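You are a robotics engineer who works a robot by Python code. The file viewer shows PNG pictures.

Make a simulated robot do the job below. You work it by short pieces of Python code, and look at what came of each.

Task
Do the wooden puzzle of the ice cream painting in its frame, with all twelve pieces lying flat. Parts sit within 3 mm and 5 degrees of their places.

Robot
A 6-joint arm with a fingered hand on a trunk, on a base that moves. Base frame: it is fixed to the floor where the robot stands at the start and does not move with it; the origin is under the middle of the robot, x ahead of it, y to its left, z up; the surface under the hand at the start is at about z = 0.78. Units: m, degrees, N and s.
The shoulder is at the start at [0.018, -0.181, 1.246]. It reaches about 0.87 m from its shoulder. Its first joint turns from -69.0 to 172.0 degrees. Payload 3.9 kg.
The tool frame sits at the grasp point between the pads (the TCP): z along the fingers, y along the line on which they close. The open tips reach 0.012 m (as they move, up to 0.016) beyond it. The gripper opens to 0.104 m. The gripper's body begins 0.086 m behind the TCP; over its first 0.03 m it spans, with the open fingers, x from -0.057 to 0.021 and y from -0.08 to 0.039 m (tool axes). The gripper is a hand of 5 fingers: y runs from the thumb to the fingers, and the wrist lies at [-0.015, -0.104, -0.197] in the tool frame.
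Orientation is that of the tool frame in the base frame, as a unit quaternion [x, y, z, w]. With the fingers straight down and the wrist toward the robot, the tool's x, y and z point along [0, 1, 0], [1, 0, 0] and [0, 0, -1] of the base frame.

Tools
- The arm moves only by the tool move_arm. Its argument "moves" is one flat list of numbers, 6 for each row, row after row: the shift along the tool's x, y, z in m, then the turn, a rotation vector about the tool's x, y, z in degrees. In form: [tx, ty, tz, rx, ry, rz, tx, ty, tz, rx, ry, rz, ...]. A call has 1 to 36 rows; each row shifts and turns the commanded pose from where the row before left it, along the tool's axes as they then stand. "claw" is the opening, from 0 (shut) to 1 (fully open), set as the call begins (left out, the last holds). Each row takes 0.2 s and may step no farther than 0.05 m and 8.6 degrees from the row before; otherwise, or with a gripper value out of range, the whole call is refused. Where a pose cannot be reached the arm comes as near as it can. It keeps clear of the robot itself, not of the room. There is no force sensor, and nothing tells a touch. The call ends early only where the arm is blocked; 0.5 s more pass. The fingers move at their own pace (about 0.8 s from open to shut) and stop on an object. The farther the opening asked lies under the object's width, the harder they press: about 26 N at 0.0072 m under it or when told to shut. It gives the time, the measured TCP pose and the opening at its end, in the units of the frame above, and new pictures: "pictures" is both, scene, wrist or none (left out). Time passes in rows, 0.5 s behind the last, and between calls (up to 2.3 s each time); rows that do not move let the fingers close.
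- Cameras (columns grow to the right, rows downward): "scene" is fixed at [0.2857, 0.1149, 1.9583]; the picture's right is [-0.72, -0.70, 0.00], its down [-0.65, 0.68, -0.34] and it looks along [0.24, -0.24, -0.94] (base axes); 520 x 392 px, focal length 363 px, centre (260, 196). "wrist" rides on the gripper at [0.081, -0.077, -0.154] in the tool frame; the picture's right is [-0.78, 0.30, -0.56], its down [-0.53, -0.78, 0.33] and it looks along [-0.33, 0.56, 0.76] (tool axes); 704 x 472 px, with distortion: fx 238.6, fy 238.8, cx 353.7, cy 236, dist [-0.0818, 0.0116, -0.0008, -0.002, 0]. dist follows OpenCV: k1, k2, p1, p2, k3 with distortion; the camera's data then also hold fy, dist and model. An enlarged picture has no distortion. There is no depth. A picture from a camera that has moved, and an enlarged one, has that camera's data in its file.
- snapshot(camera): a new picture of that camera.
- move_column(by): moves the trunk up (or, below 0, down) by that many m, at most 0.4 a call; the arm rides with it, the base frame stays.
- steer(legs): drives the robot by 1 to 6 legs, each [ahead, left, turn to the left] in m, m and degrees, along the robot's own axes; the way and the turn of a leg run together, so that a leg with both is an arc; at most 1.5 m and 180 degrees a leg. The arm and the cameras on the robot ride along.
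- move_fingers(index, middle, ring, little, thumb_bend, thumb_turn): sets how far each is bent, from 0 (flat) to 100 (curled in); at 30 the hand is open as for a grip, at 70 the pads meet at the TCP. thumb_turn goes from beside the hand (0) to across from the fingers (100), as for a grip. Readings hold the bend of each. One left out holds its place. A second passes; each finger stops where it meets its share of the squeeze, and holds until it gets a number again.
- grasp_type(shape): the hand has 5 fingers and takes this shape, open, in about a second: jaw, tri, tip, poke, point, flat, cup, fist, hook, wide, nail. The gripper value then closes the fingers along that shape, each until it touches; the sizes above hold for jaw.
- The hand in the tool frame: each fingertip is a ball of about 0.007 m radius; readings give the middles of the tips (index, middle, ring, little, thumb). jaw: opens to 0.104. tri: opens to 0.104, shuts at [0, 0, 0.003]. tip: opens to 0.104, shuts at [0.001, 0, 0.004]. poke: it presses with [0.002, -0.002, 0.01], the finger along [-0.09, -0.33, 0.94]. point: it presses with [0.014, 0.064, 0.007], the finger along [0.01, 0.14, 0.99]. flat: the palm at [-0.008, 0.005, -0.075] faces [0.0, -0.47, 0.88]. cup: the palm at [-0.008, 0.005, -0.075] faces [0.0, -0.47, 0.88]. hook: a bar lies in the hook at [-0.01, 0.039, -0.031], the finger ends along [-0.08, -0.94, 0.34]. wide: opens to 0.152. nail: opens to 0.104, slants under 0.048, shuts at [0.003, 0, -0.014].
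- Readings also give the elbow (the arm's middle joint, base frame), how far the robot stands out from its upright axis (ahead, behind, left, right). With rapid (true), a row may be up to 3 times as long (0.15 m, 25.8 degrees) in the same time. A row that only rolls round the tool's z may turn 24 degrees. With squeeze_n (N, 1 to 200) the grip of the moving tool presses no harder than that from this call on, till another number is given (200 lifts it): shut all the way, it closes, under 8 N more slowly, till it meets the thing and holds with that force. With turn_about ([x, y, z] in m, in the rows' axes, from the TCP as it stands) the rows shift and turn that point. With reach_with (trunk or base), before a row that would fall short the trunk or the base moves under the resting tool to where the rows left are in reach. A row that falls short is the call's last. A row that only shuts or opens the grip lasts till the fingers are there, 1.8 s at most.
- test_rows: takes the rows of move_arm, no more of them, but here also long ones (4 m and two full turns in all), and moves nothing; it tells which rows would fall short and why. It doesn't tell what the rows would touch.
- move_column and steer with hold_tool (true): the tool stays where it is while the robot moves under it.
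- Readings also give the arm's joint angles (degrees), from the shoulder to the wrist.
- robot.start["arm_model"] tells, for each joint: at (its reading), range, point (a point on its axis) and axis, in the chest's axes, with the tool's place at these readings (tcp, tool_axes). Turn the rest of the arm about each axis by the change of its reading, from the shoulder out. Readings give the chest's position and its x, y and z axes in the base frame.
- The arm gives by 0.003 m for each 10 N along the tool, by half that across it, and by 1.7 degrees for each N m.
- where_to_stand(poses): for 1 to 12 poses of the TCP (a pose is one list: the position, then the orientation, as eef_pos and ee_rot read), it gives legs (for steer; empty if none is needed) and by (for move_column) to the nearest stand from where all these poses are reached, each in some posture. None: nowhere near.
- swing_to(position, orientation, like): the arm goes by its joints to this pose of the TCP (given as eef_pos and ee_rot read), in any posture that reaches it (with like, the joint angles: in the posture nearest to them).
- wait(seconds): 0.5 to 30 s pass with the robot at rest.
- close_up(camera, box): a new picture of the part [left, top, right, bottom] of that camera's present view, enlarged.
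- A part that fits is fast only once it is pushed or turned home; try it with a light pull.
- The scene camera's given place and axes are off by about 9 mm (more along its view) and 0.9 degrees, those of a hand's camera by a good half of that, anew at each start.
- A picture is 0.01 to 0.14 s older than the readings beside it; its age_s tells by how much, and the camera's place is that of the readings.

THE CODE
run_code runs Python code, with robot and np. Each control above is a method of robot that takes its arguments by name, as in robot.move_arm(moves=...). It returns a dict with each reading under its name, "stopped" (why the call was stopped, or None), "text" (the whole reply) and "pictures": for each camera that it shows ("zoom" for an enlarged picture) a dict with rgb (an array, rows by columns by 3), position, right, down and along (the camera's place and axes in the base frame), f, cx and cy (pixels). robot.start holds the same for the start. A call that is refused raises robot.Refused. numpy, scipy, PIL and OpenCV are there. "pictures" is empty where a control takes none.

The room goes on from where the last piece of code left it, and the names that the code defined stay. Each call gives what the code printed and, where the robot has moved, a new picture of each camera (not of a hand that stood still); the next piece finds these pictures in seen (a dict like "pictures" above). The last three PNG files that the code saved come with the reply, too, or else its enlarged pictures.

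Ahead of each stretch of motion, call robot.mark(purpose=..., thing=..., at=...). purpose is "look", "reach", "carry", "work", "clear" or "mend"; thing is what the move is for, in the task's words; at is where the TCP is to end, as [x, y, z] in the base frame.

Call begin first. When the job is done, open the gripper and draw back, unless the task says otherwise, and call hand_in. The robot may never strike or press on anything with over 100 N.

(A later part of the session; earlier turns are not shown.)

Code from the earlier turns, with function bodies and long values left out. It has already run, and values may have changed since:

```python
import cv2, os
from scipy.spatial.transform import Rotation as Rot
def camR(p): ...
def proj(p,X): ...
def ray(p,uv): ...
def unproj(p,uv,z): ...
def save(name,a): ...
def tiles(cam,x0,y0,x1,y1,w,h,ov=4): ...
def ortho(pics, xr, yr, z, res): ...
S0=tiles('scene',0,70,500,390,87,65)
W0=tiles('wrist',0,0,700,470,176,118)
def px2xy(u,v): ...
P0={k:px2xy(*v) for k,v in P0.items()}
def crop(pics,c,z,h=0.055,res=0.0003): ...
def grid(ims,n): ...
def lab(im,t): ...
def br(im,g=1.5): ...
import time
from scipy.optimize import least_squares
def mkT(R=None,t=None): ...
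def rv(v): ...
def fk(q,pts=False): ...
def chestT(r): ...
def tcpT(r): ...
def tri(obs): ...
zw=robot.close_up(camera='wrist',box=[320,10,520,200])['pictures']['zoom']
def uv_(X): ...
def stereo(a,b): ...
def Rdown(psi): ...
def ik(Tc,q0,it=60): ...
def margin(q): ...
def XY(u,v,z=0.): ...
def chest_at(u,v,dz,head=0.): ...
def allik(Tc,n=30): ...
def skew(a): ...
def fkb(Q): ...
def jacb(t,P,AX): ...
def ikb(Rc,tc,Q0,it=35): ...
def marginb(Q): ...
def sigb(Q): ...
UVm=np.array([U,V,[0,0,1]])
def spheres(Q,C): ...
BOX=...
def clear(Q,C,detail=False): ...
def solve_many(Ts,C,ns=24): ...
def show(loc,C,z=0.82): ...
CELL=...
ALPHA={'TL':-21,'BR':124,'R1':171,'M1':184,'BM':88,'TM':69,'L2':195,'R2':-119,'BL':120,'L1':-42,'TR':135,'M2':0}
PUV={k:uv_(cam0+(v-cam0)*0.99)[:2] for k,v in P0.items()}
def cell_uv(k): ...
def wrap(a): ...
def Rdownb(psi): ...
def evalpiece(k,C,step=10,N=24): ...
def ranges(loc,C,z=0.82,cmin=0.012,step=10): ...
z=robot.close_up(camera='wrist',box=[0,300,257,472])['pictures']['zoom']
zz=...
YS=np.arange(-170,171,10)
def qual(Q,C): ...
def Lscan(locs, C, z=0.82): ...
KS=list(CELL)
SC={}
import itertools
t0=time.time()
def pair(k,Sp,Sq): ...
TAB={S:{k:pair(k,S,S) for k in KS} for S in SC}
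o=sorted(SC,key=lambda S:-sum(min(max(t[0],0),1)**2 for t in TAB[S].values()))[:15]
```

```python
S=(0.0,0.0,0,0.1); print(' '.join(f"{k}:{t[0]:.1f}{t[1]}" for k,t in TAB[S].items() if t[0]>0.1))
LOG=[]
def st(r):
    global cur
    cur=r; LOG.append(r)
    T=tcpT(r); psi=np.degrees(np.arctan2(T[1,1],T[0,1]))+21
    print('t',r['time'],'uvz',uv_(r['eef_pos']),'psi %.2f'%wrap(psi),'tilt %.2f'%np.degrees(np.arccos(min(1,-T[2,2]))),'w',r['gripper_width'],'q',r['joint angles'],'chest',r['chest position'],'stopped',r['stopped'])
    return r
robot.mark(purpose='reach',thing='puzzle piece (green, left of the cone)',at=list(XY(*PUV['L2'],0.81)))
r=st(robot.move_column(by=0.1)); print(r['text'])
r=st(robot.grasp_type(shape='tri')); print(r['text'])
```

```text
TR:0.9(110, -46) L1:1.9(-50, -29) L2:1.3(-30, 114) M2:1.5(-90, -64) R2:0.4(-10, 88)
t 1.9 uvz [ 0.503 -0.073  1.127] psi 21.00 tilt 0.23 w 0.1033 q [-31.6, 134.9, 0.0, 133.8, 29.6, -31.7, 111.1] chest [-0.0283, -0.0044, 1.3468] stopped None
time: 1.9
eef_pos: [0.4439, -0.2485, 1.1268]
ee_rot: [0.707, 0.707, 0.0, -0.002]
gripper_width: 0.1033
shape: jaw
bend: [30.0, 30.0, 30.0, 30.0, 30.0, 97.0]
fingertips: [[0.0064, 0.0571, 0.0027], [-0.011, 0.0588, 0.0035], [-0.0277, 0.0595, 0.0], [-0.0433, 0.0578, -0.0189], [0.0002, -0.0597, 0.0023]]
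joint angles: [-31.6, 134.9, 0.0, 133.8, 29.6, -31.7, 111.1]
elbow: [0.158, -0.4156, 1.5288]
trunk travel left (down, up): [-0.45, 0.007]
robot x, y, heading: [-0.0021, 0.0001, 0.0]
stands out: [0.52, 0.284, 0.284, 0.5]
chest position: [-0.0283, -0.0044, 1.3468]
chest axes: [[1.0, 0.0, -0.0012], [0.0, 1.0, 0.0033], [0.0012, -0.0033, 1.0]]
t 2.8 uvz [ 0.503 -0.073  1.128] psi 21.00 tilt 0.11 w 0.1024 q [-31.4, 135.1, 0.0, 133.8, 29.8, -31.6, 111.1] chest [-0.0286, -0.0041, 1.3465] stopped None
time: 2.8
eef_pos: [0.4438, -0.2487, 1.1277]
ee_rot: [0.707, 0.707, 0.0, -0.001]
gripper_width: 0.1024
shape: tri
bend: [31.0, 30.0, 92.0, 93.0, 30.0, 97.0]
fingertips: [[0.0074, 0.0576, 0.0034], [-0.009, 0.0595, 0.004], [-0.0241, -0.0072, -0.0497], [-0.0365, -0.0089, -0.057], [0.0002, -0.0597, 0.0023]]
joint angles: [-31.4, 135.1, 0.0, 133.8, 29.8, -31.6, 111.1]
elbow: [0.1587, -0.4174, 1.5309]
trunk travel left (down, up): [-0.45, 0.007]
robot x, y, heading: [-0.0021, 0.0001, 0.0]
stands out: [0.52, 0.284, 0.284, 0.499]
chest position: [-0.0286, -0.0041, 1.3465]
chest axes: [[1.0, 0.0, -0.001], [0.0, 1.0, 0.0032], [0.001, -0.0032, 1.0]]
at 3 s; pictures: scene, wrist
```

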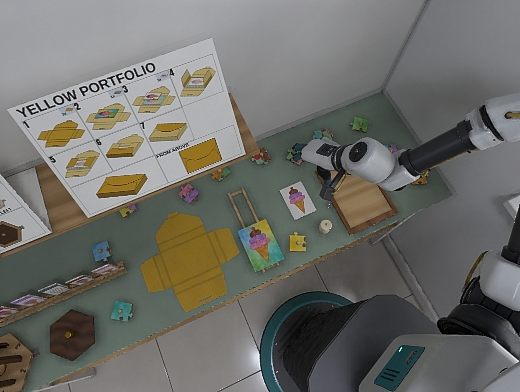

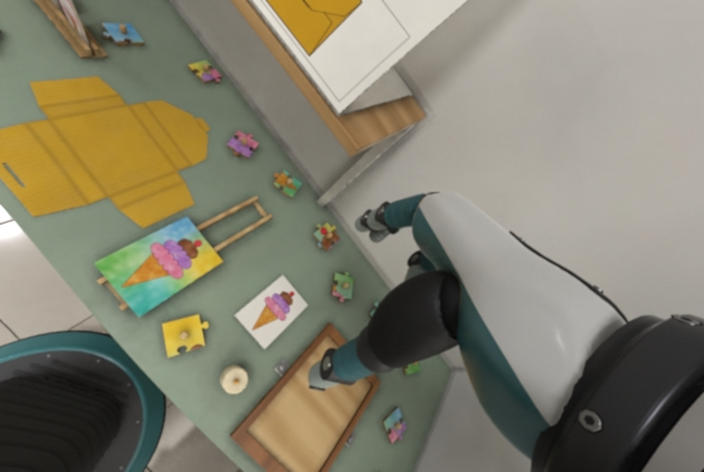

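```python
VIEWS=[dict(r=robot.start,tiles=W0,name='start')]
def grabw(name,box=(0,0,700,470),w=176,h=118):
    v=dict(r=cur,tiles=tiles('wrist',*box,w,h),name=name);VIEWS.append(v);return v
v=grabw('up')
zw2=robot.close_up(camera='wrist',box=[280,60,480,250])['pictures']['zoom']; save('b.png',br(zw2['rgb']))
S1=tiles('scene',300,110,470,250,87,65)
save('a.png',br(ortho(S1,(0.15,0.6),(-0.75,-0.2),0.78,0.0005),1.4))
```

```text
at 3 s; pictures: b.png, a.png
```

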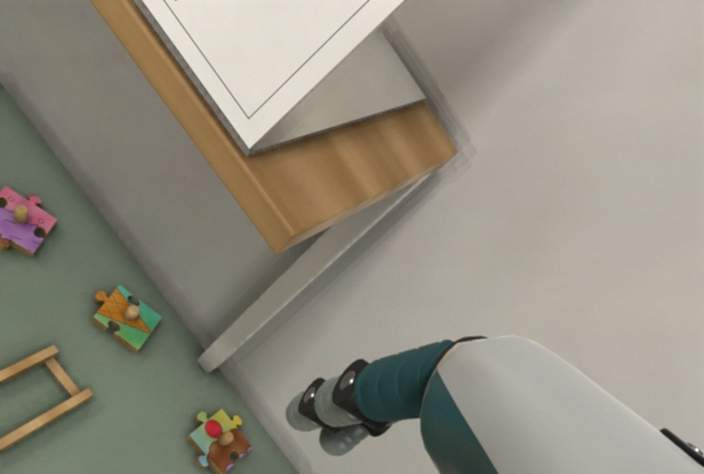

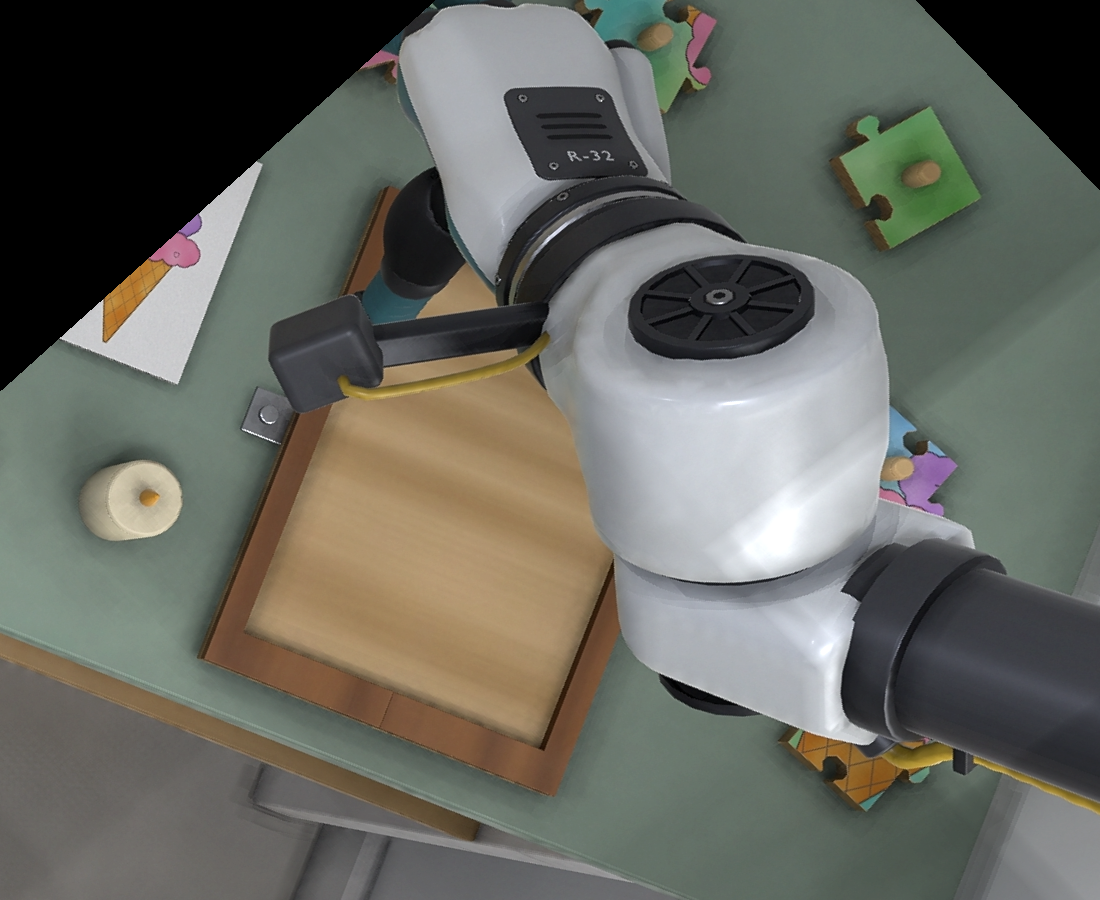

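```python
for n,a,b in [('shelf top',(371,178),(293,236)),('shelf bot',(340,212),(279,254)),('sign',(320,50),(250,149)),('back top',(488,155),(457,152)),('post foot',(150,436),(198,360)),('BM knob',(82,379),(131,311))]:
    X,e=tri([(zw,a),(zw2,b)]); print(n,uv_(X),np.round(e,4))
print('bracket',uv_(unproj(zw,(325,229),1.095)),uv_(unproj(zw,(325,229),1.085)))
C=chestT(cur);q0=np.array(cur['joint angles'])
def pose(u,v,z,psi): return mkT(Rdown(psi-21),XY(u,v,z))
for psi in (-45,-35,-25):
  for T in [pose(PUV['L2'][0]-0.03,PUV['L2'][1],0.89,psi),pose(*PUV['L2'],0.805,psi),pose(*cell_uv('L2'),0.81,psi+144)]:
    S=np.array(solve_many([T],C,60)[0]);print(psi,[(s.round(0).tolist(),round(float(x),2)) for s,x in zip(S,qual(S,C))])
T=pose(PUV['L2'][0]-0.03,PUV['L2'][1],0.89,-35)
S=np.array(solve_many([T],C,60)[0]);q1=S[(S[:,5]<0)][0]
Q=q0+(q1-q0)*np.linspace(0,1,11)[:,None]
R,t,P,AX=fkb(Q);print(((t@C[:3,:3].T+C[:3,3])@UVm.T).round(3));print({k:v.round(2) for k,v in clear(Q,C,True).items()})
```

```text
shelf top [0.609 0.015 1.126] [0.001 0.001]
shelf bot [0.61  0.015 1.112] [0. 0.]
sign [0.612 0.054 1.133] [0.001 0.001]
back top [0.803 0.012 1.126] [0. 0.]
post foot [0.784 0.033 0.793] [0.001 0.001]
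BM knob [0.745 0.109 0.808] [0.001 0.001]
bracket [0.637 0.019 1.095] [0.665 0.024 1.085]
-45 [([32.0, 6.0, 0.0, 57.0, -29.0, -74.0, 68.0], 0.61)]
-45 [([48.0, 16.0, 0.0, 22.0, 155.0, 52.0, -112.0], 0.3), ([56.0, 15.0, 0.0, 8.0, 150.0, 46.0, -108.0], 0.29)]
-45 [([5.0, 40.0, 0.0, 57.0, -100.0, 80.0, 70.0], 1.51), ([2.0, 38.0, 0.0, 83.0, 75.0, -82.0, -86.0], 1.51)]
-35 [([29.0, 7.0, 0.0, 62.0, -24.0, -70.0, 58.0], 0.65)]
-35 [([41.0, 18.0, 0.0, 34.0, 163.0, 52.0, -125.0], 0.06), ([44.0, 7.0, 0.0, 19.0, -34.0, -44.0, 73.0], 0.55)]
-35 [([6.0, 36.0, 0.0, 79.0, 72.0, -90.0, -95.0], 1.39), ([9.0, 39.0, 0.0, 53.0, -105.0, 87.0, 61.0], 1.39)]
-25 [([27.0, 9.0, 0.0, 66.0, -18.0, -67.0, 47.0], 0.79)]
-25 [([39.0, 8.0, 0.0, 29.0, -26.0, -42.0, 58.0], 0.9)]
-25 [([10.0, 33.0, 0.0, 75.0, 68.0, -98.0, -104.0], 1.27), ([13.0, 37.0, 0.0, 50.0, -111.0, 93.0, 53.0], 1.27)]
[[ 0.502 -0.07   1.131]
 [ 0.582 -0.114  1.188]
 [ 0.64  -0.182  1.234]
 [ 0.677 -0.262  1.256]
 [ 0.695 -0.339  1.247]
 [ 0.701 -0.398  1.207]
 [ 0.699 -0.426  1.141]
 [ 0.695 -0.414  1.062]
 [ 0.69  -0.36   0.986]
 [ 0.681 -0.268  0.925]
 [ 0.664 -0.149  0.89 ]]
{'back': array([0.26, 0.2 , 0.15, 0.13, 0.12, 0.11, 0.11, 0.11, 0.11, 0.11, 0.12]), 'right': array([0.19, 0.14, 0.09, 0.07, 0.06, 0.08, 0.11, 0.12, 0.17, 0.26, 0.36]), 'shelf': array([0.09, 0.09, 0.15, 0.17, 0.21, 0.24, 0.26, 0.24, 0.2 , 0.11, 0.02]), 'post': array([0.25, 0.21, 0.24, 0.29, 0.33, 0.33, 0.32, 0.29, 0.24, 0.17, 0.12]), 'table': array([0.37, 0.42, 0.46, 0.47, 0.44, 0.4 , 0.34, 0.28, 0.22, 0.16, 0.13]), 'candle': array([0.28, 0.35, 0.4 , 0.4 , 0.39, 0.36, 0.32, 0.27, 0.2 , 0.14, 0.13]), 'rack': array([0.64, 0.71, 0.77, 0.82, 0.85, 0.87, 0.85, 0.81, 0.74, 0.65, 0.55])}
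at 3 s; pictures: none, as the robot has not moved
```

```python
BOX['shelf']=([0.605,0.01,1.105],[0.9,2,1.6]);BOX['brk']=([0.63,0.01,1.085],[0.9,0.045,1.2]);BOX['post']=([0.778,0.01,0],[0.9,0.04,1.2]);BOX['back']=([0.81,-2,0],[2,2,3])
c=[(u,v,z,p) for u in (0.45,0.5,0.55) for v in (-0.16,-0.22,-0.28) for z in (0.92,0.96) for p in (-35,-20,0)]
out=solve_many([pose(*x) for x in c],C,30);res=[]
for x,S in zip(c,out):
    for s in S:
        if s[5]<0 and s[1]<60:
            Q=q0+(s-q0)*np.linspace(0,1,21)[:,None];R,t,P,AX=fkb(Q);t=(t@C[:3,:3].T+C[:3,3])@UVm.T
            d=t[-1]-t[0];f=((t-t[0])@d/(d@d)).clip(0,1);dev=np.linalg.norm(t-t[0]-f[:,None]*d,axis=1).max()
            res.append((round(dev,3),x,s.round(0).tolist(),clear(Q,C).min().round(3),qual(s[None],C).round(2)[0]))
for x in sorted(res)[:14]:print(x)
```

```text
(np.float64(0.068), (0.45, -0.22, 0.96, 0), [-26.0, 46.0, 0.0, 130.0, 12.0, -70.0, 53.0], np.float64(0.055), np.float64(0.74))
(np.float64(0.087), (0.45, -0.28, 0.92, -20), [-29.0, 45.0, 0.0, 122.0, 4.0, -71.0, 71.0], np.float64(0.054), np.float64(0.96))
(np.float64(0.09), (0.5, -0.28, 0.92, 0), [-25.0, 53.0, 0.0, 114.0, 19.0, -55.0, 52.0], np.float64(0.055), np.float64(1.03))
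(np.float64(0.091), (0.45, -0.22, 0.92, 0), [-24.0, 36.0, 0.0, 124.0, 8.0, -67.0, 44.0], np.float64(0.055), np.float64(1.19))
(np.float64(0.101), (0.45, -0.28, 0.96, -35), [-22.0, 42.0, 0.0, 127.0, 2.0, -89.0, 78.0], np.float64(0.056), np.float64(0.82))
(np.float64(0.102), (0.5, -0.28, 0.96, -20), [-18.0, 49.0, 0.0, 120.0, 12.0, -76.0, 66.0], np.float64(0.057), np.float64(0.9))
(np.float64(0.108), (0.5, -0.22, 0.96, 0), [-13.0, 40.0, 0.0, 122.0, 15.0, -74.0, 42.0], np.float64(0.057), np.float64(1.14))
(np.float64(0.113), (0.55, -0.28, 0.96, 0), [-12.0, 53.0, 0.0, 111.0, 27.0, -62.0, 44.0], np.float64(0.058), np.float64(1.11))
(np.float64(0.114), (0.45, -0.22, 0.96, -20), [-15.0, 26.0, 0.0, 128.0, -4.0, -88.0, 53.0], np.float64(0.057), np.float64(1.14))
(np.float64(0.12), (0.45, -0.16, 0.96, 0), [-12.0, 17.0, 0.0, 129.0, -1.0, -84.0, 29.0], np.float64(0.057), np.float64(1.22))
(np.float64(0.122), (0.45, -0.28, 0.92, -35), [-21.0, 34.0, 0.0, 120.0, -4.0, -84.0, 73.0], np.float64(0.056), np.float64(1.24))
(np.float64(0.126), (0.5, -0.28, 0.92, -20), [-16.0, 40.0, 0.0, 114.0, 6.0, -72.0, 61.0], np.float64(0.057), np.float64(1.35))
(np.float64(0.127), (0.45, -0.22, 0.92, -20), [-17.0, 22.0, 0.0, 122.0, -7.0, -80.0, 52.0], np.float64(0.057), np.float64(1.47))
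(np.float64(0.127), (0.5, -0.22, 0.92, 0), [-13.0, 34.0, 0.0, 116.0, 11.0, -69.0, 38.0], np.float64(0.057), np.float64(1.5))
at 3 s; pictures: none, as the robot has not moved
```

```python
T=pose(0.49,-0.22,0.925,-10)
q1,ok=ik(np.linalg.inv(C)@T,[-13,34,0,116,11,-69,38]);print(q1,ok)
Q=q0+(q1-q0)*np.linspace(0,1,21)[:,None];print({k:v.min().round(3) for k,v in clear(Q,C,True).items()})
def quat(T): return list(map(float,Rot.from_matrix(T[:3,:3]).as_quat()))
r=st(robot.swing_to(position=list(map(float,T[:3,3])),orientation=quat(T),like=list(map(float,q1))));print(r['text'])
```

```text
[-12.396  28.625   0.    117.954   2.869 -75.423  44.822] True
{'back': np.float64(0.205), 'right': np.float64(0.057), 'shelf': np.float64(0.091), 'post': np.float64(0.234), 'table': np.float64(0.16), 'candle': np.float64(0.111), 'rack': np.float64(0.64), 'brk': np.float64(0.11)}
t 8.0 uvz [ 0.489 -0.22   0.926] psi -10.08 tilt 0.11 w 0.1024 q [-12.0, 27.9, 0.0, 118.3, 2.4, -76.2, 44.4] chest [-0.03, -0.0046, 1.3467] stopped None
time: 8.0
eef_pos: [0.3781, -0.3805, 0.9256]
ee_rot: [0.871, 0.492, 0.001, 0.0]
gripper_width: 0.1024
shape: tri
bend: [31.0, 30.0, 95.0, 96.0, 30.0, 97.0]
fingertips: [[0.0074, 0.0576, 0.0034], [-0.009, 0.0595, 0.004], [-0.0252, -0.0066, -0.0556], [-0.0353, -0.0077, -0.0619], [0.0004, -0.0599, 0.0019]]
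joint angles: [-12.0, 27.9, 0.0, 118.3, 2.4, -76.2, 44.4]
elbow: [-0.024, -0.3389, 1.058]
trunk travel left (down, up): [-0.45, 0.007]
robot x, y, heading: [-0.0021, 0.0001, 0.0]
stands out: [0.443, 0.284, 0.284, 0.446]
chest position: [-0.03, -0.0046, 1.3467]
chest axes: [[1.0, 0.0, -0.0001], [0.0, 1.0, 0.0031], [0.0001, -0.0031, 1.0]]
at 8 s; pictures: scene, wrist
```

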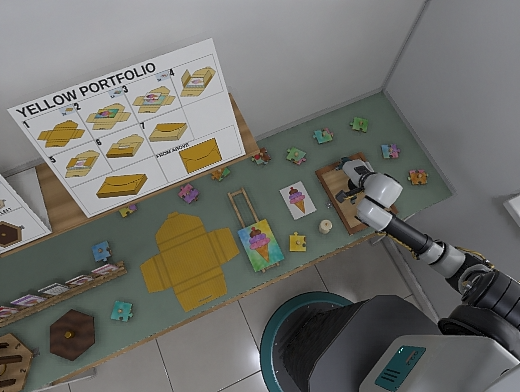

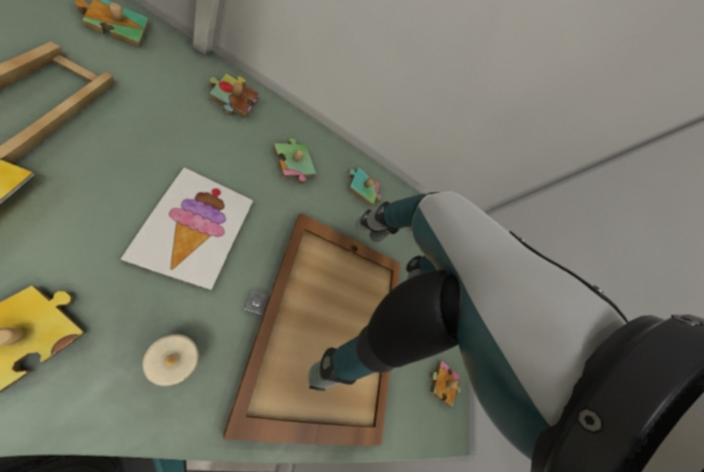

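```python
v=grabw('frame1',(0,0,500,470),118,79)
print(len(v['tiles']),v['tiles'][0]['f'])
S2=tiles('scene',240,100,470,270,87,65)
save('a.png',br(ortho(v['tiles'],(0.2,0.52),(-0.6,-0.26),0.795,0.00025),1.3))
save('b.png',grid([lab(br(crop(S2,P0[k],0.78)),k) for k in ['L2','M2','R2','L1']]+[lab(br(crop(v['tiles'],P0[k],0.79)),k) for k in ['L2','M2','TM','TR']],4))
```

```text
35 1149.3
at 8 s; pictures: a.png, b.png
```

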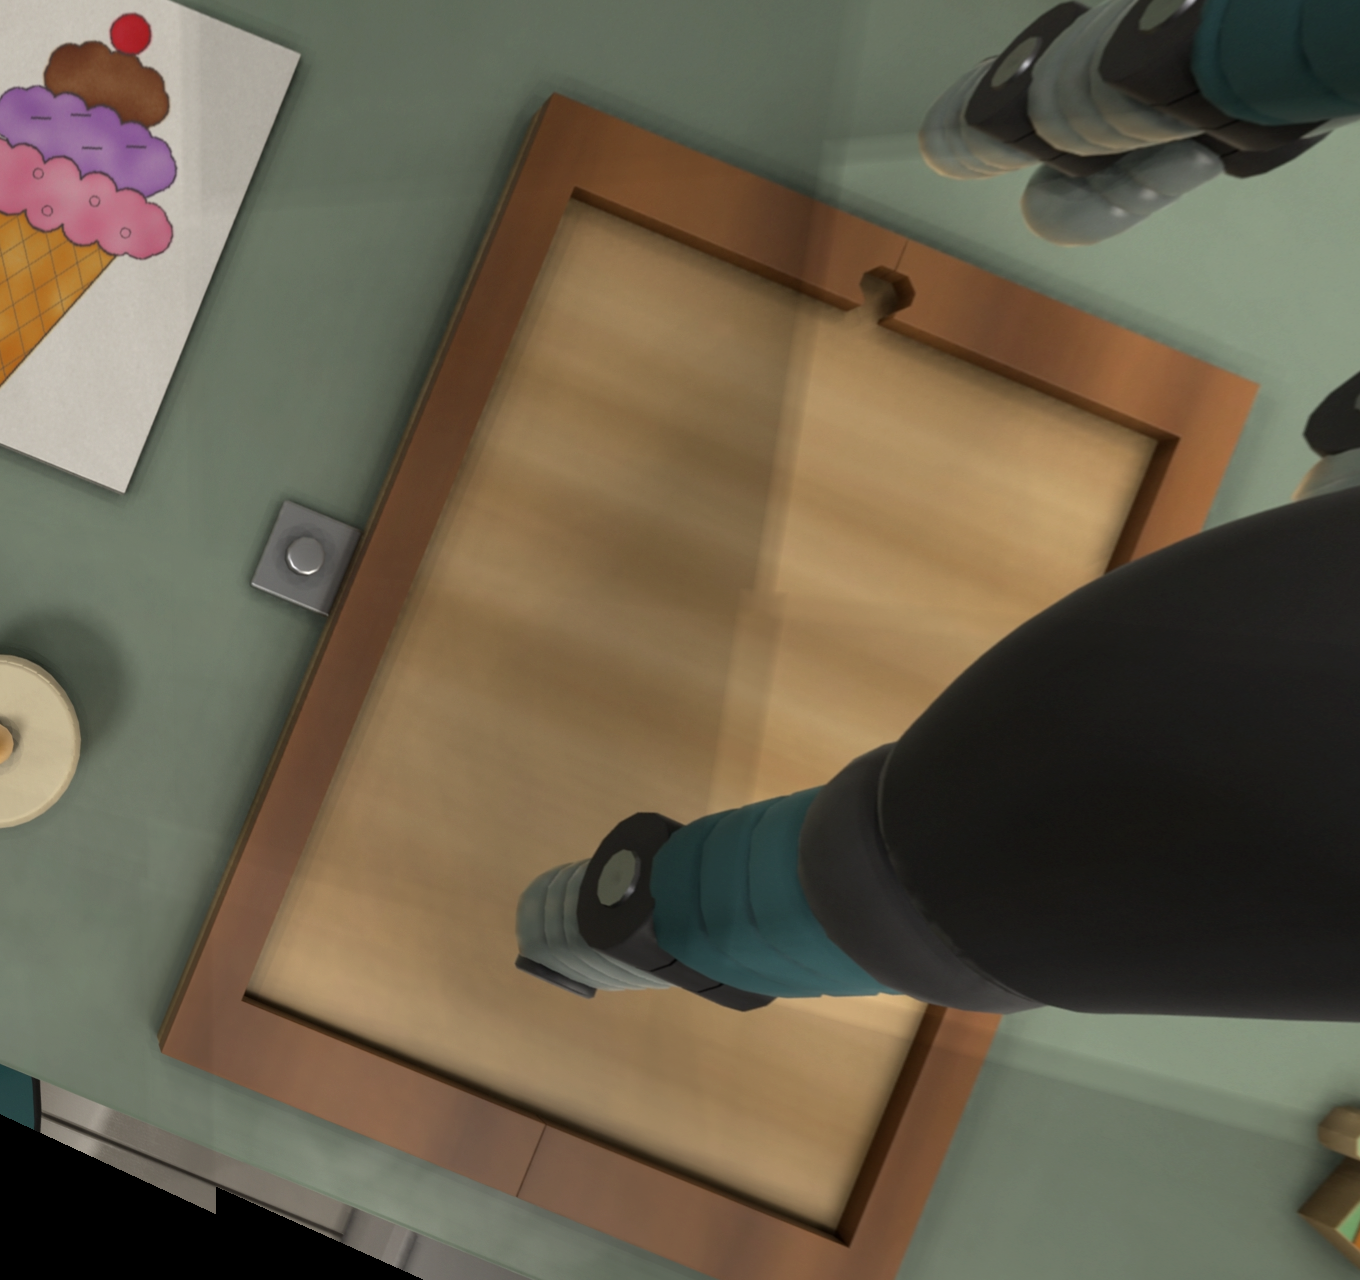

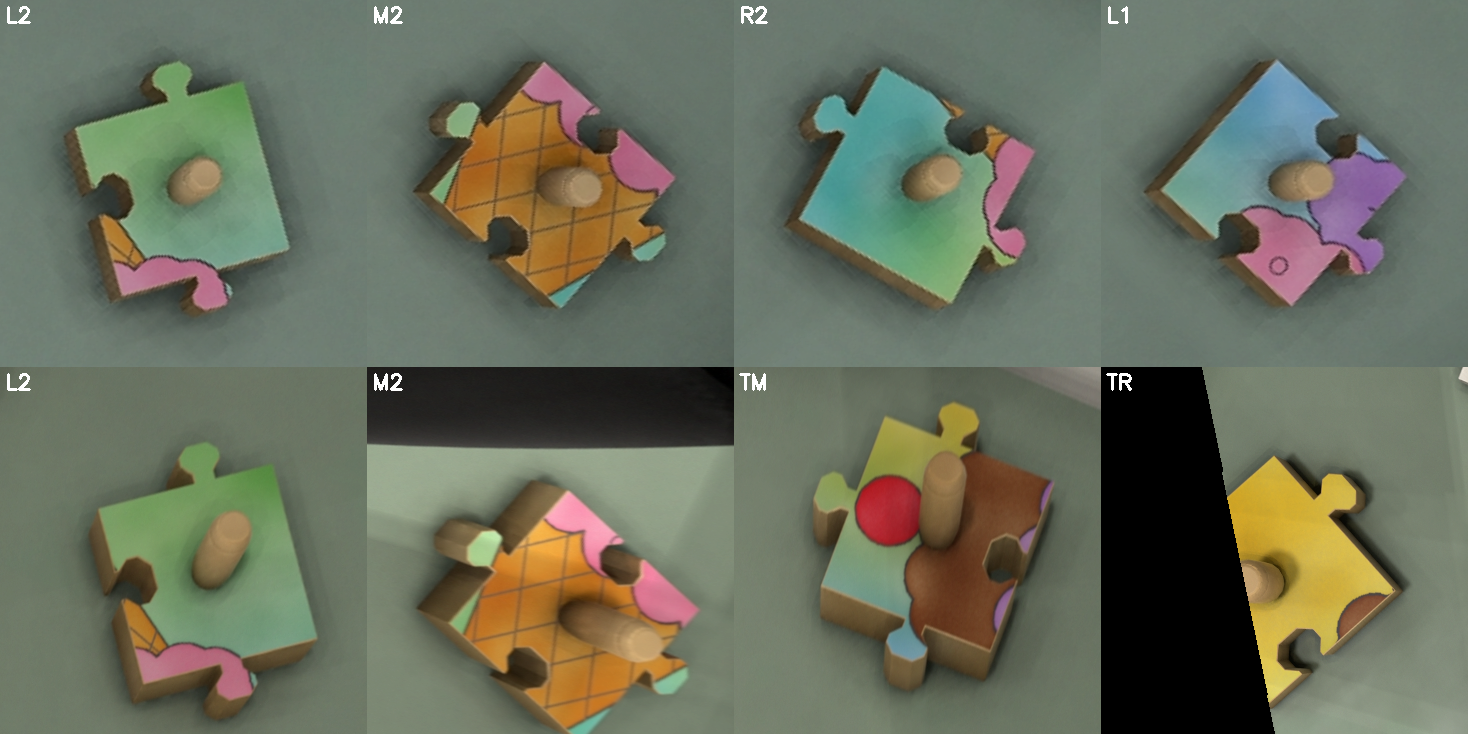

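```python
def camT(p):
    return mkT(Rot.from_matrix(camR(p).T).as_matrix(),p['position'])
def expT(d): return mkT(rv(d[3:6]),d[:3])
CAL={'wrist':np.zeros(6),'scene':np.zeros(6)}
def vT(v): return v['T0']@expT(CAL[v['cam']])@expT(v.get('d',np.zeros(6)))
def prep(v,cam='wrist'):
    v['cam']=cam;v['T0']=camT(v['tiles'][0]);return v
for v in VIEWS: prep(v)
SV0=prep(dict(tiles=S0,name='s0'),'scene');SV2=prep(dict(tiles=S2,name='s2'),'scene')
def samp(v,X,T=None):
    T=vT(v) if T is None else T
    d=(X-T[:3,3])@T[:3,:3];x=d[...,0]/d[...,2];y=d[...,1]/d[...,2]
    sh=x.shape;x=x.reshape(-1,sh[-1]);y=y.reshape(-1,sh[-1]);front=d[...,2].reshape(x.shape)>0
    out=np.zeros(x.shape+(3,),np.float32);best=np.zeros(x.shape,np.float32)
    for p in v['tiles']:
        H,W=p['rgb'].shape[:2];a=(p['f']*x+p['cx']-0.5).astype(np.float32);b=(p['f']*y+p['cy']-0.5).astype(np.float32)
        m=np.minimum(np.minimum(a,W-1-a),np.minimum(b,H-1-b));g=(m>best)&front
        if g.any():
            out[g]=cv2.remap(p['rgb'].astype(np.float32),a,b,cv2.INTER_LINEAR)[g];best[g]=m[g]
    return out.reshape(sh+(3,)),(best>0).reshape(sh)
def orthoT(v,To,h,res,hy=None):
    hy=hy or h
    xs=np.arange(h,-h,-res)-res/2;ys=np.arange(hy,-hy,-res)-res/2;X,Y=np.meshgrid(xs,ys,indexing='ij')
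    P=np.stack([X,Y,0*X],-1)@To[:3,:3].T+To[:3,3]
    return samp(v,P)[0].clip(0,255).astype(np.uint8)
def Tz(x,y,z,a): return mkT(rv([0,0,np.radians(a)]),[x,y,z])
G=dict(a=0.0265,H=0.1075,W=0.081,rail=0.0195,depth=0.006,th=0.010)
DIRS={'up':(1,0),'left':(0,1),'down':(-1,0),'right':(0,-1)}
def isflat(k,s):
    r,c=CELL[k];return (s=='up' and r==0 and c!=1) or (s=='down' and r==3) or (s=='left' and c==0) or (s=='right' and c==2)
def edges(k):
    # list of (side, kind, along positions)
    E=[]
    if k=='F':
        for s in DIRS:
            L=G['W'] if s in('up','down') else G['H']
            t=np.arange(-L+0.005,L-0.004,0.004)
            if s=='up': t=t[np.abs(t)>0.012]
            E+=[(s,'in',t),(s,'out',np.arange(-L-0.012,L+0.013,0.005)),(s,'floor',t)]
    else:
        for s in DIRS:
            t=np.arange(-0.0235,0.024,0.00195)
            if not isflat(k,s): t=t[np.abs(t)>0.0105]
            E.append((s,'top',t))
    return E
def eoff(s,kind,g=None):
    g=g or G
    if kind=='top': return g['a'],0.
    if kind=='bot': return g['a'],-g['th']
    L=g['H'] if s in('up','down') else g['W']
    return (L+g['rail'],0.) if kind=='out' else (L,-g['depth'] if kind=='floor' else 0.)
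from scipy.ndimage import gaussian_filter1d
def measure(v,k,To,rad=0.0012,kinds=None,thr=2.0):
    Tc=vT(v);co=(Tc[:3,3]-To[:3,3])@To[:3,:3];out=[]
    dist=np.linalg.norm(co);px=dist/v['tiles'][0]['f'];step=min(px*0.5,0.0001)
    sg=max(px*1.2,0.00012)/step
    o=np.arange(-rad-4*sg*step,rad+4*sg*step,step)
    for s,kind,t in edges(k):
        if kinds and kind not in kinds: continue
        n=np.array(DIRS[s]+(0,),float);tt=np.array([-n[1],n[0],0]);L,z=eoff(s,kind)
        pol=0
        if k=='F' and kind!='out':
            vis=(L-co@n)/co[2]   # >0: wall is seen
            if kind=='floor':
                if vis*G['depth']<0.0012: continue
                pol=-1
            elif vis<-0.02: pol=-1
            elif vis*G['depth']>0.0009: pol=1
            else: continue
        elif kind in('top','out'):
            vis=(co@n-L)/co[2]
            if 0<vis*G['th']<0.0008: continue
        al=np.linspace(-0.0008,0.0008,7)
        P=(n*L+[0,0,z])+t[:,None,None,None]*tt+al[None,:,None,None]*tt+o[None,None,:,None]*n
        im,ok=samp(v,P@To[:3,:3].T+To[:3,3]);pr=im.mean(1);ok=ok.all((1,2))
        g=gaussian_filter1d(pr,sg,axis=1,order=1)*sg*2.5
        m=np.linalg.norm(g,axis=2)/1.73 if pol==0 else (g.mean(2)*pol).clip(0)
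        w=np.exp(-0.5*(o/(rad*0.9))**2)*(np.abs(o)<=rad)
        for i in range(len(t)):
            if not ok[i]:continue
            pk=np.where((m[i,1:-1]>m[i,:-2])&(m[i,1:-1]>=m[i,2:]))[0]+1
            if len(pk)==0:continue
            j=pk[np.argmax(m[i,pk]*w[pk])]
            if m[i,j]*w[j]<thr:continue
            a,b,c=m[i,j-1:j+2];e=o[j]+step*0.5*(a-c)/(a-2*b+c)
            X=To[:3,:3]@(n*(L+e)+tt*t[i]+[0,0,z])+To[:3,3];d=(X-Tc[:3,3])@Tc[:3,:3]
            out.append((s,kind,d/d[2],m[i,j],t[i]))
    return dict(s=[x[0] for x in out],kind=[x[1] for x in out],ray=np.array([x[2] for x in out]).reshape(-1,3),m=np.array([x[3] for x in out]),t=np.array([x[4] for x in out]),n=np.array([DIRS[x[0]] for x in out],float).reshape(-1,2))
def resid(M,Tc,To,g=None,pts=False):
    T=np.linalg.inv(To)@Tc;d=M['ray']@T[:3,:3].T;o=T[:3,3]
    c={};LZ=np.array([c.get(sk) or c.setdefault(sk,eoff(*sk,g)) for sk in zip(M['s'],M['kind'])]).reshape(-1,2)
    P=o+d*((LZ[:,1]-o[2])/d[:,2])[:,None]
    r=(P[:,:2]*M['n']).sum(1)-LZ[:,0]
    return (r,P) if pts else r
def coarse(v,k,To,R=0.012,A=8):
    res=0.0004;h=0.045+R;im=orthoT(v,To,h,res).astype(np.float32);im=cv2.GaussianBlur(im,(0,0),1.0)
    gx=np.linalg.norm(cv2.Sobel(im,cv2.CV_32F,0,1),axis=2);gy=np.linalg.norm(cv2.Sobel(im,cv2.CV_32F,1,0),axis=2)
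    gx=np.sqrt(np.minimum(gx,200));gy=np.sqrt(np.minimum(gy,200))
    best=None;n=int(R/res);c=im.shape[0]/2-0.5
    for a in np.arange(-A,A+0.1,1.0):
        Ra=rv([0,0,np.radians(a)])[:2,:2];S=np.zeros((2*n+1,2*n+1))
        for s,kind,t in edges(k):
            nn=np.array(DIRS[s],float);P=(nn*G['a']+t[:,None]*np.array([-nn[1],nn[0]]))@Ra.T
            g=gx if s in('up','down') else gy
            for p in P:
                i=int(round(c-p[0]/res));j=int(round(c-p[1]/res));S+=g[i-n:i+n+1,j-n:j+n+1]/len(P)
        i,j=np.unravel_index(S.argmax(),S.shape)
        if best is None or S[i,j]>best[0]:best=(S[i,j],-(i-n)*res,-(j-n)*res,a)
    return To@Tz(best[1],best[2],0,best[3])
def fit(v,k,To,dof=(0,1,2,5),rads=(0.002,0.001,0.0006),kinds=None,prior=None,flt=None):
    Tc=vT(v);dof=list(dof);T00=To
    for rad in rads:
        M=measure(v,k,To,rad,kinds)
        if flt: M=flt(M)
        if len(M['m'])<8: return To,M,np.array([9.])
        def D(x): d=np.zeros(6);d[dof]=x;return expT(d)
        def f(x):
            r=resid(M,Tc,To@D(x))*1000
            if prior is not None:
                E=np.linalg.inv(T00)@To@D(x);e=np.concatenate([E[:3,3],cv2.Rodrigues(E[:3,:3])[0].ravel()])
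                r=np.concatenate([r,0.1*e/prior])
            return r
        s=least_squares(f,np.zeros(len(dof)),loss='cauchy',f_scale=rad*200,x_scale=np.array([1e-3]*3+[0.03]*3)[dof])
        To=To@D(s.x)
    return To,M,resid(M,Tc,To)*1000
def draw(v,k,To,M=None,res=0.00022,g=1.4):
    h,hy=(0.045,0.045) if k!='F' else (0.135,0.11)
    im=br(orthoT(v,To,h,res,hy),g).copy()
    px=lambda p:(int(round(((hy-p[1])/res-0.5)*8)),int(round(((h-p[0])/res-0.5)*8)))
    if M is not None and len(M['m']):
        r,P=resid(M,vT(v),To,pts=True)
        for ri,p,kd in zip(r,P,M['kind']):
            if kd in('floor','bot'):continue
            cv2.circle(im,px(p),12,(0,0,255) if abs(ri)<0.00025 else (255,0,0),-1,cv2.LINE_AA,3)
    a,b=(G['a'],G['a']) if k!='F' else (G['H'],G['W'])
    for sx in(-1,1):
        for sy in(-1,1): cv2.circle(im,px((sx*a,sy*b)),24,(255,255,255),1,cv2.LINE_AA,3)
    cv2.circle(im,px((0,0)),12,(255,255,255),-1,cv2.LINE_AA,3)
    return lab(im,k+' '+v['name'])
def info(T): return np.round(list(uv_(T[:3,3])*1000)+[wrap(np.degrees(np.arctan2(T[1,0],T[0,0]))+21)],2)
OBS={};ims=[]
for v,ks in [(VIEWS[0],['TR','M1','BM','TM','L2','R1']),(VIEWS[1],['TR','M1','BM','TM','L2','R1','TL']),(VIEWS[2],['L2','TM','BM']),(SV0,['TL','BR','M1','TM','R2','BL','L1','TR']),(SV2,['L2','M2'])]:
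    for k in ks:
        xy=XY(*PUV[k]);To=Tz(xy[0],xy[1],0.79,ALPHA[k])
        To=coarse(v,k,To,0.016 if v['cam']=='wrist' else 0.006)
        To,M,r=fit(v,k,To,dof=(0,1,2,5))
        OBS[(v['name'],k)]=(v,To,M);print(v['name'],k,info(To),len(r),np.median(np.abs(r)).round(3));ims.append(draw(v,k,To,M,0.00036))
save('a.png',grid(ims,7))
```

```text
start TR [396.3  -21.2  796.8  152.87] 78 0.024
start M1 [ 716.    238.3   799.2  -154.06] 54 0.094
start BM [744.8  107.3  798.4  108.52] 67 0.074
start TM [739.6 -50.7 796.6  92.5] 29 0.116
start L2 [ 685.3  -166.    794.4  -144.24] 67 0.071
start R1 [ 757.6   444.8   804.3  -170.51] 60 0.049
up TR [396.2  -19.8  796.5  152.91] 77 0.028
up M1 [ 714.9   239.    801.2  -154.15] 54 0.09
up BM [745.   108.8  798.4  108.58] 67 0.063
up TM [741.1  -49.6  794.4   92.18] 30 0.121
up L2 [ 684.3  -164.1   795.5  -144.34] 67 0.072
up R1 [ 758.1   447.1   804.8  -170.53] 64 0.041
up TL [652.6  577.   800.    -1.76] 69 0.043
frame1 L2 [ 689.3  -161.    796.4  -144.58] 67 0.064
frame1 TM [746.5  -45.5  796.    90.31] 54 0.069
frame1 BM [749.9  112.6  799.9  109.02] 57 0.075
s0 TL [660.4  584.5  770.6   -0.74] 74 0.02
s0 BR [450.   580.7  775.3  144.76] 53 0.026
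s0 M1 [ 728.4   250.2   771.9  -153.29] 55 0.054
s0 TM [753.   -39.6  774.9   90.49] 44 0.1
s0 R2 [ 734.   -285.8   767.    -97.82] 67 0.036
s0 BL [ 717.5  -435.    767.3   140.21] 78 0.062
s0 L1 [ 574.9  -475.6   767.3   -20.62] 66 0.045
s0 TR [411.4  -15.1  768.3  153.67] 53 0.055
s2 L2 [ 702.2  -156.2   768.7  -143.47] 67 0.046
s2 M2 [ 443.8  -511.2   770.9   -20.26] 55 0.056
at 8 s; pictures: a.png
```

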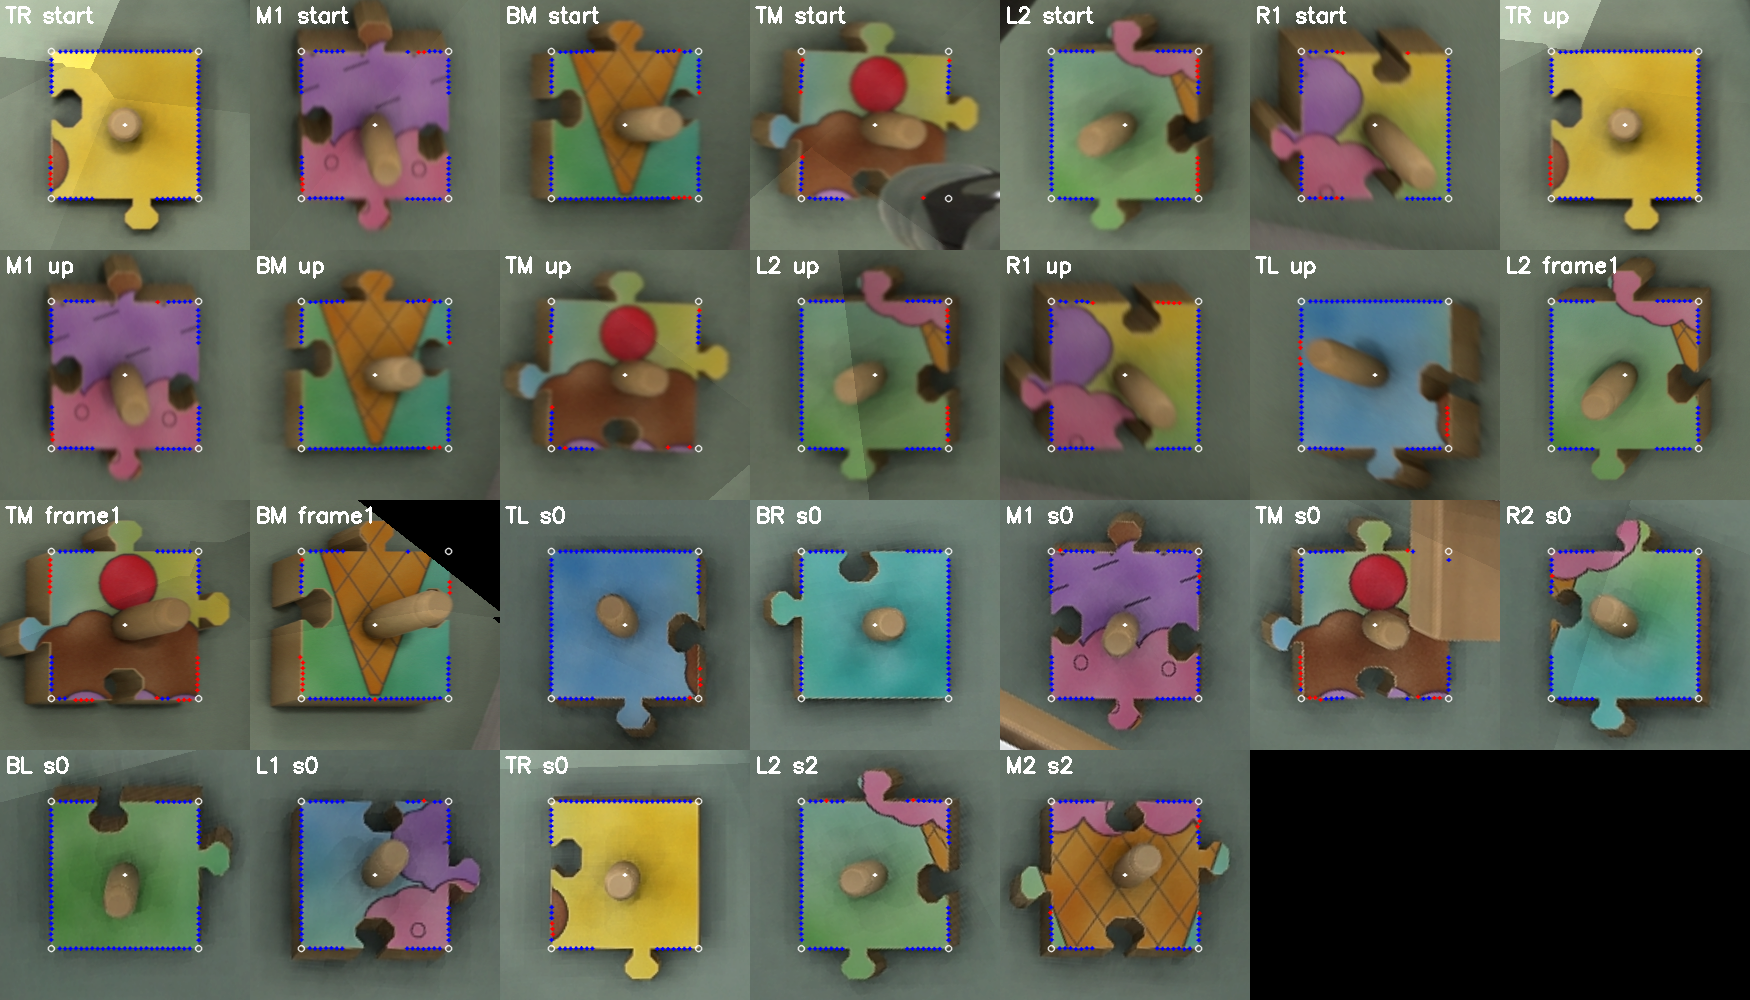

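```python
G.update(H=0.1095,W=0.0819,rail=0.0193,depth=0.006)
v=VIEWS[2]
TF,M,r=fit(v,'F',Tz(0.3406,-0.438,0.795,-22.2),dof=(0,1,5),rads=(0.002,0.0015))
print(info(TF));
for s in DIRS:
    for kd in('in','out','floor'):
        g=np.array([a==s and b==kd for a,b in zip(M['s'],M['kind'])]);
        if g.any():print(s,kd,g.sum(),np.median(r[g]).round(2),np.polyfit(M['t'][g]*10,r[g],1).round(2))
OBS[('frame1','F')]=(v,TF,M)
ims=[draw(v,'F',TF,M,0.0004)]
for v,d in [(VIEWS[1],(-0.003,-0.003)),(VIEWS[0],(-0.003,-0.003))]:
    T,M,r=fit(v,'F',TF@Tz(*d,0,0),dof=(0,1,2,5),rads=(0.004,0.003,0.0015,0.001),kinds=('in','out'));print(info(T),np.median(np.abs(r)))
    OBS[(v['name'],'F')]=(v,T,M);ims.append(draw(v,'F',T,M,0.0004))
save('a.png',grid(ims,3))
```

```text
[ 474.9  -286.5   795.     -1.22]
up in 33 0.09 [0.56 0.15]
up out 38 0.76 [0.52 0.69]
up floor 33 0.24 [0.56 0.38]
left in 52 0.06 [0.04 0.02]
left out 49 0.28 [-0.28  0.24]
down in 39 0.32 [-0.14  0.33]
down out 38 0.65 [-0.2   0.65]
down floor 25 -1.48 [-0.27 -1.54]
right in 24 0.17 [0.02 0.19]
right out 12 -0.03 [-0.32  0.13]
right floor 25 0.36 [0.   0.35]
[ 471.3  -291.7   791.1    -0.99] 0.08454943982431906
[ 467.7  -286.3   800.2    -0.99] 0.11975386436827856
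at 8 s; pictures: a.png
```

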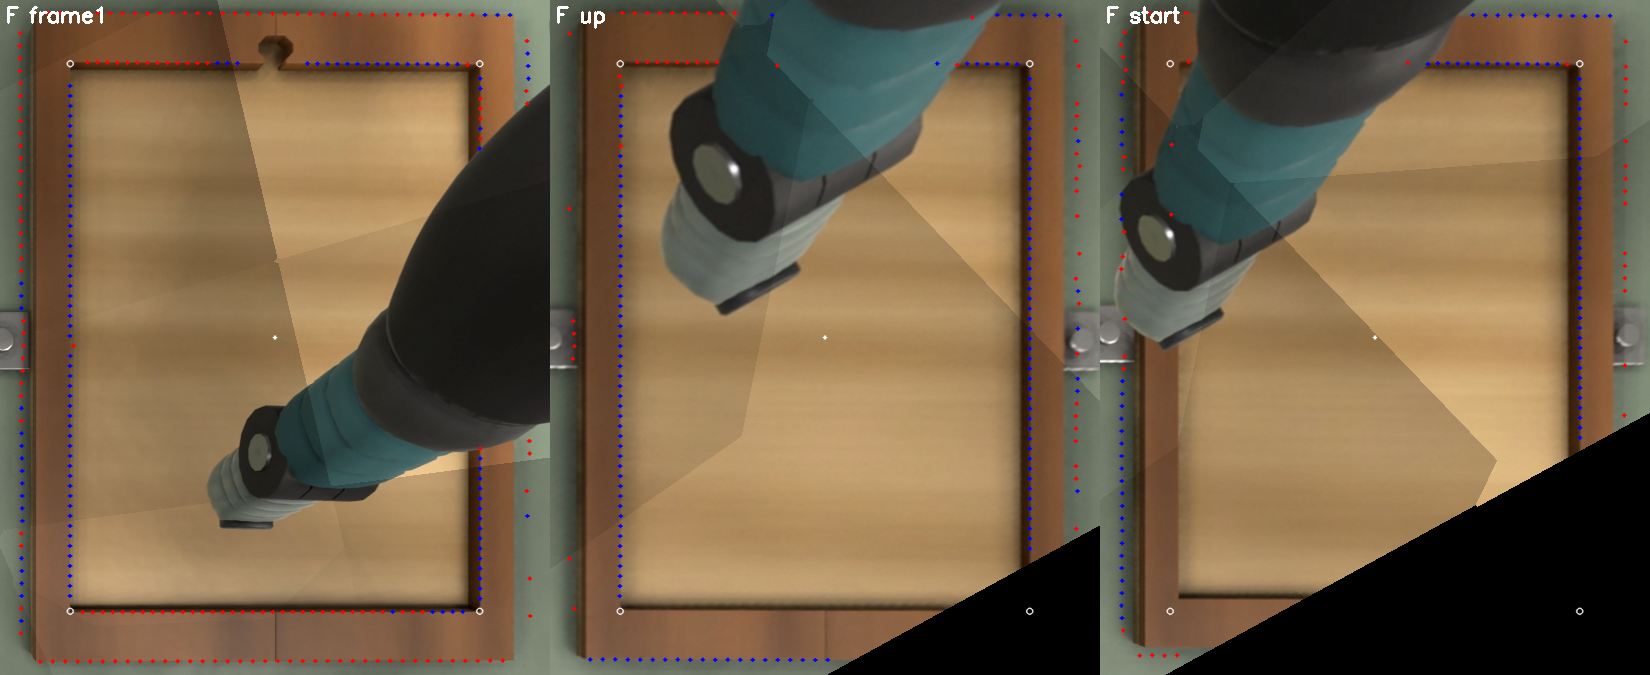

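```python
G.update(railH=0.0200,railW=0.0137)
def eoff(s,kind,g=None):
    g=g or G
    if kind=='top': return g['a'],0.
    if kind=='bot': return g['a'],-g['th']
    L,rl=(g['H'],g['railH']) if s in('up','down') else (g['W'],g['railW'])
    return (L+rl,0.) if kind=='out' else (L,-g['depth'] if kind=='floor' else 0.)
def sub(M,g):
    g=np.asarray(g,bool);return {k:([x for x,y in zip(v,g) if y] if isinstance(v,list) else v[g]) for k,v in M.items()}
def farout(v,To):
    co=(vT(v)[:3,3]-To[:3,3])@To[:3,:3]
    return lambda M: sub(M,[kd!='out' or co[:2]@DIRS[s]<eoff(s,kd)[0] for s,kd in zip(M['s'],M['kind'])])
for v,d in [(VIEWS[2],(0,0)),(VIEWS[1],(-0.001,-0.003)),(VIEWS[0],(-0.001,-0.003))]:
    T,M,r=fit(v,'F',TF@Tz(*d,0,0),dof=(0,1,2,5),rads=(0.003,0.002,0.001),kinds=('in','out'),flt=farout(v,TF));print(info(T),np.median(np.abs(r)))
    OBS[(v['name'],'F')]=(v,T,M)
SV1=prep(dict(tiles=S1,name='s1'),'scene')
for v in (SV0,SV1,SV2):
    T,M,r=fit(v,'F',Tz(0.354,-0.4286,0.795,-20.8)@Tz(0,0,0,0)@mkT(t=[0.002,-0.013,-0.028]),dof=(0,1,2,5),rads=(0.004,0.002,0.001),kinds=('in','out'),flt=farout(v,TF));print(info(T),np.median(np.abs(r)))
    OBS[(v['name'],'F')]=(v,T,M)
POSE={}
for (n,k),(v,T,M) in OBS.items():
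    if k not in POSE or v['cam']=='wrist': POSE[k]=np.array([T[0,3],T[1,3],np.degrees(np.arctan2(T[1,0],T[0,0]))])
G.update(zp=0.79,zf=0.79)
def poseT(k,P=None,g=None):
    P=P or POSE;g=g or G;p=P[k];return Tz(p[0],p[1],g['zf'] if k=='F' else (g['zin'] if k.endswith('*') else g['zp']),p[2])
def BA(gk=('a','H','W','railH','railW','zp','zf'),sig_v=(0.0003,0.0012),verbose=True):
    ks=sorted({k for n,k in OBS});vs={}
    for (n,k),(v,T,M) in OBS.items(): vs[n]=v
    wn=[n for n in vs if vs[n]['cam']=='wrist']
    x0=np.concatenate([CAL['wrist'],CAL['scene'],[G[k] for k in gk]]+[POSE[k]*[1,1,np.pi/180] for k in ks]+[vs[n].get('d',np.zeros(6)) for n in wn])
    def un(x):
        c={'wrist':x[:6],'scene':x[6:12]};g=dict(G);i=12
        for k in gk:g[k]=x[i];i+=1
        P={}
        for k in ks:P[k]=x[i:i+3]*[1,1,180/np.pi];i+=3
        D={}
        for n in wn:D[n]=x[i:i+6];i+=6
        return c,g,P,D
    def f(x,split=False):
        c,g,P,D=un(x);R={};Tc={n:v['T0']@expT(c[v['cam']])@expT(D.get(n,np.zeros(6))) for n,v in vs.items()}
        for (n,k),(v,T,M) in OBS.items():
            To=poseT(k,P,g);r=resid(M,Tc[n],To,g)*1000
            if not split:
                s=0.08+0.25*np.linalg.norm(Tc[n][:3,3]-To[:3,3])*(1 if v['cam']=='wrist' else 0.6)
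                r=r/s;r=np.sign(r)*np.sqrt(2*np.log1p(r*r/2))*0.4
            R[(n,k)]=r
        if split:return R
        pr=[c['wrist']/([0.004]*3+[0.008]*3),c['scene']/([0.008]*3+[0.015]*3)]+[D[n]/([sig_v[0]]*3+[sig_v[1]]*3) for n in wn]
        return np.concatenate(list(R.values())+pr)
    s=least_squares(f,x0,x_scale=1e-3,max_nfev=40)
    c,g,P,D=un(s.x);CAL.update(c);G.update(g);POSE.update(P)
    for n in wn:vs[n]['d']=D[n]
    sd=np.sqrt(np.diag(np.linalg.inv(s.jac.T@s.jac)))
    if verbose:
        print('cost',s.cost,'wrist',CAL['wrist']*1000,sd[:6]*1000,'scene',CAL['scene']*1000)
        print({k:(round(G[k]*1000,2),round(sd[12+i]*1000,2)) for i,k in enumerate(gk)})
        for n in wn:print(n,D[n]*1000)
        print({n+':'+k:round(float(np.median(np.abs(r))),2) for (n,k),r in f(s.x,True).items()})
def remeasure(rad=0.0008):
    for (n,k),(v,T,M) in list(OBS.items()):
        To=poseT(k);M=measure(v,k.rstrip('*'),To,rad*(1.5 if v['cam']=='scene' else 1),('in','out','top'))
        if k=='F':M=farout(v,To)(M)
        OBS[(n,k)]=(v,To,M)
t0=time.time();BA(verbose=False);remeasure(0.0012);BA();print(time.time()-t0)
for k in POSE:print(k,info(poseT(k)))
```

```text
[ 474.8  -286.4   795.3    -1.28] 0.11816177577803066
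[ 471.8  -291.8   790.8    -1.01] 0.07117875670420437
[ 475.4  -293.3   792.5    -0.94] 0.052121354161799305
[ 490.1  -286.5   763.6    -0.38] 0.09213758242263698
[ 486.9  -286.3   764.4    -0.41] 0.07582982000193389
[ 490.3  -286.6   763.3    -0.39] 0.08855345699064487
cost 92.51239544258617 wrist [ 3.824 -4.351  9.668 -0.602  5.926 -8.605] [2.348 1.576 2.853 3.659 2.29  4.947] scene [  7.53   -2.505 -15.524   5.95    3.815   7.122]
{'a': (np.float64(26.43), np.float64(0.06)), 'H': (np.float64(107.72), np.float64(0.26)), 'W': (np.float64(80.97), np.float64(0.19)), 'railH': (np.float64(19.4), np.float64(0.07)), 'railW': (np.float64(13.49), np.float64(0.07)), 'zp': (np.float64(794.31), np.float64(3.78)), 'zf': (np.float64(797.88), np.float64(3.78))}
start [-0.023 -0.125  0.041 -0.098 -0.056  0.331]
up [-0.094  0.076  0.095 -0.83   0.294 -0.07 ]
frame1 [ 0.138  0.025 -0.082  0.915 -0.105 -0.454]
{'start:TR': 0.03, 'start:M1': 0.07, 'start:BM': 0.09, 'start:TM': 0.17, 'start:L2': 0.06, 'start:R1': 0.07, 'up:TR': 0.04, 'up:M1': 0.09, 'up:BM': 0.07, 'up:TM': 0.07, 'up:L2': 0.05, 'up:R1': 0.06, 'up:TL': 0.03, 'frame1:L2': 0.09, 'frame1:TM': 0.05, 'frame1:BM': 0.08, 's0:TL': 0.05, 's0:BR': 0.03, 's0:M1': 0.05, 's0:TM': 0.11, 's0:R2': 0.06, 's0:BL': 0.04, 's0:L1': 0.06, 's0:TR': 0.09, 's2:L2': 0.07, 's2:M2': 0.04, 'frame1:F': 0.05, 'up:F': 0.05, 'start:F': 0.05, 's0:F': 0.08, 's1:F': 0.08, 's2:F': 0.07}
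14.396083116531372
TR [408.2 -24.6 794.3 153.1]
M1 [ 726.7   236.2   794.3  -153.64]
BM [756.4  105.4  794.3  109.16]
TM [750.7  -53.4  794.3   90.57]
L2 [ 696.7  -167.8   794.3  -143.96]
R1 [ 770.8   446.8   794.3  -170.16]
TL [660.6  568.7  794.3   -1.13]
BR [452.1  568.   794.3  144.38]
R2 [ 726.8  -296.5   794.3   -98.32]
BL [ 709.5  -445.    794.3   139.71]
L1 [ 567.2  -483.9   794.3   -21.18]
M2 [ 437.2 -520.1  794.3  -20.8]
F [ 483.5  -291.9   797.9    -0.92]
at 8 s; pictures: none, as the robot has not moved
```

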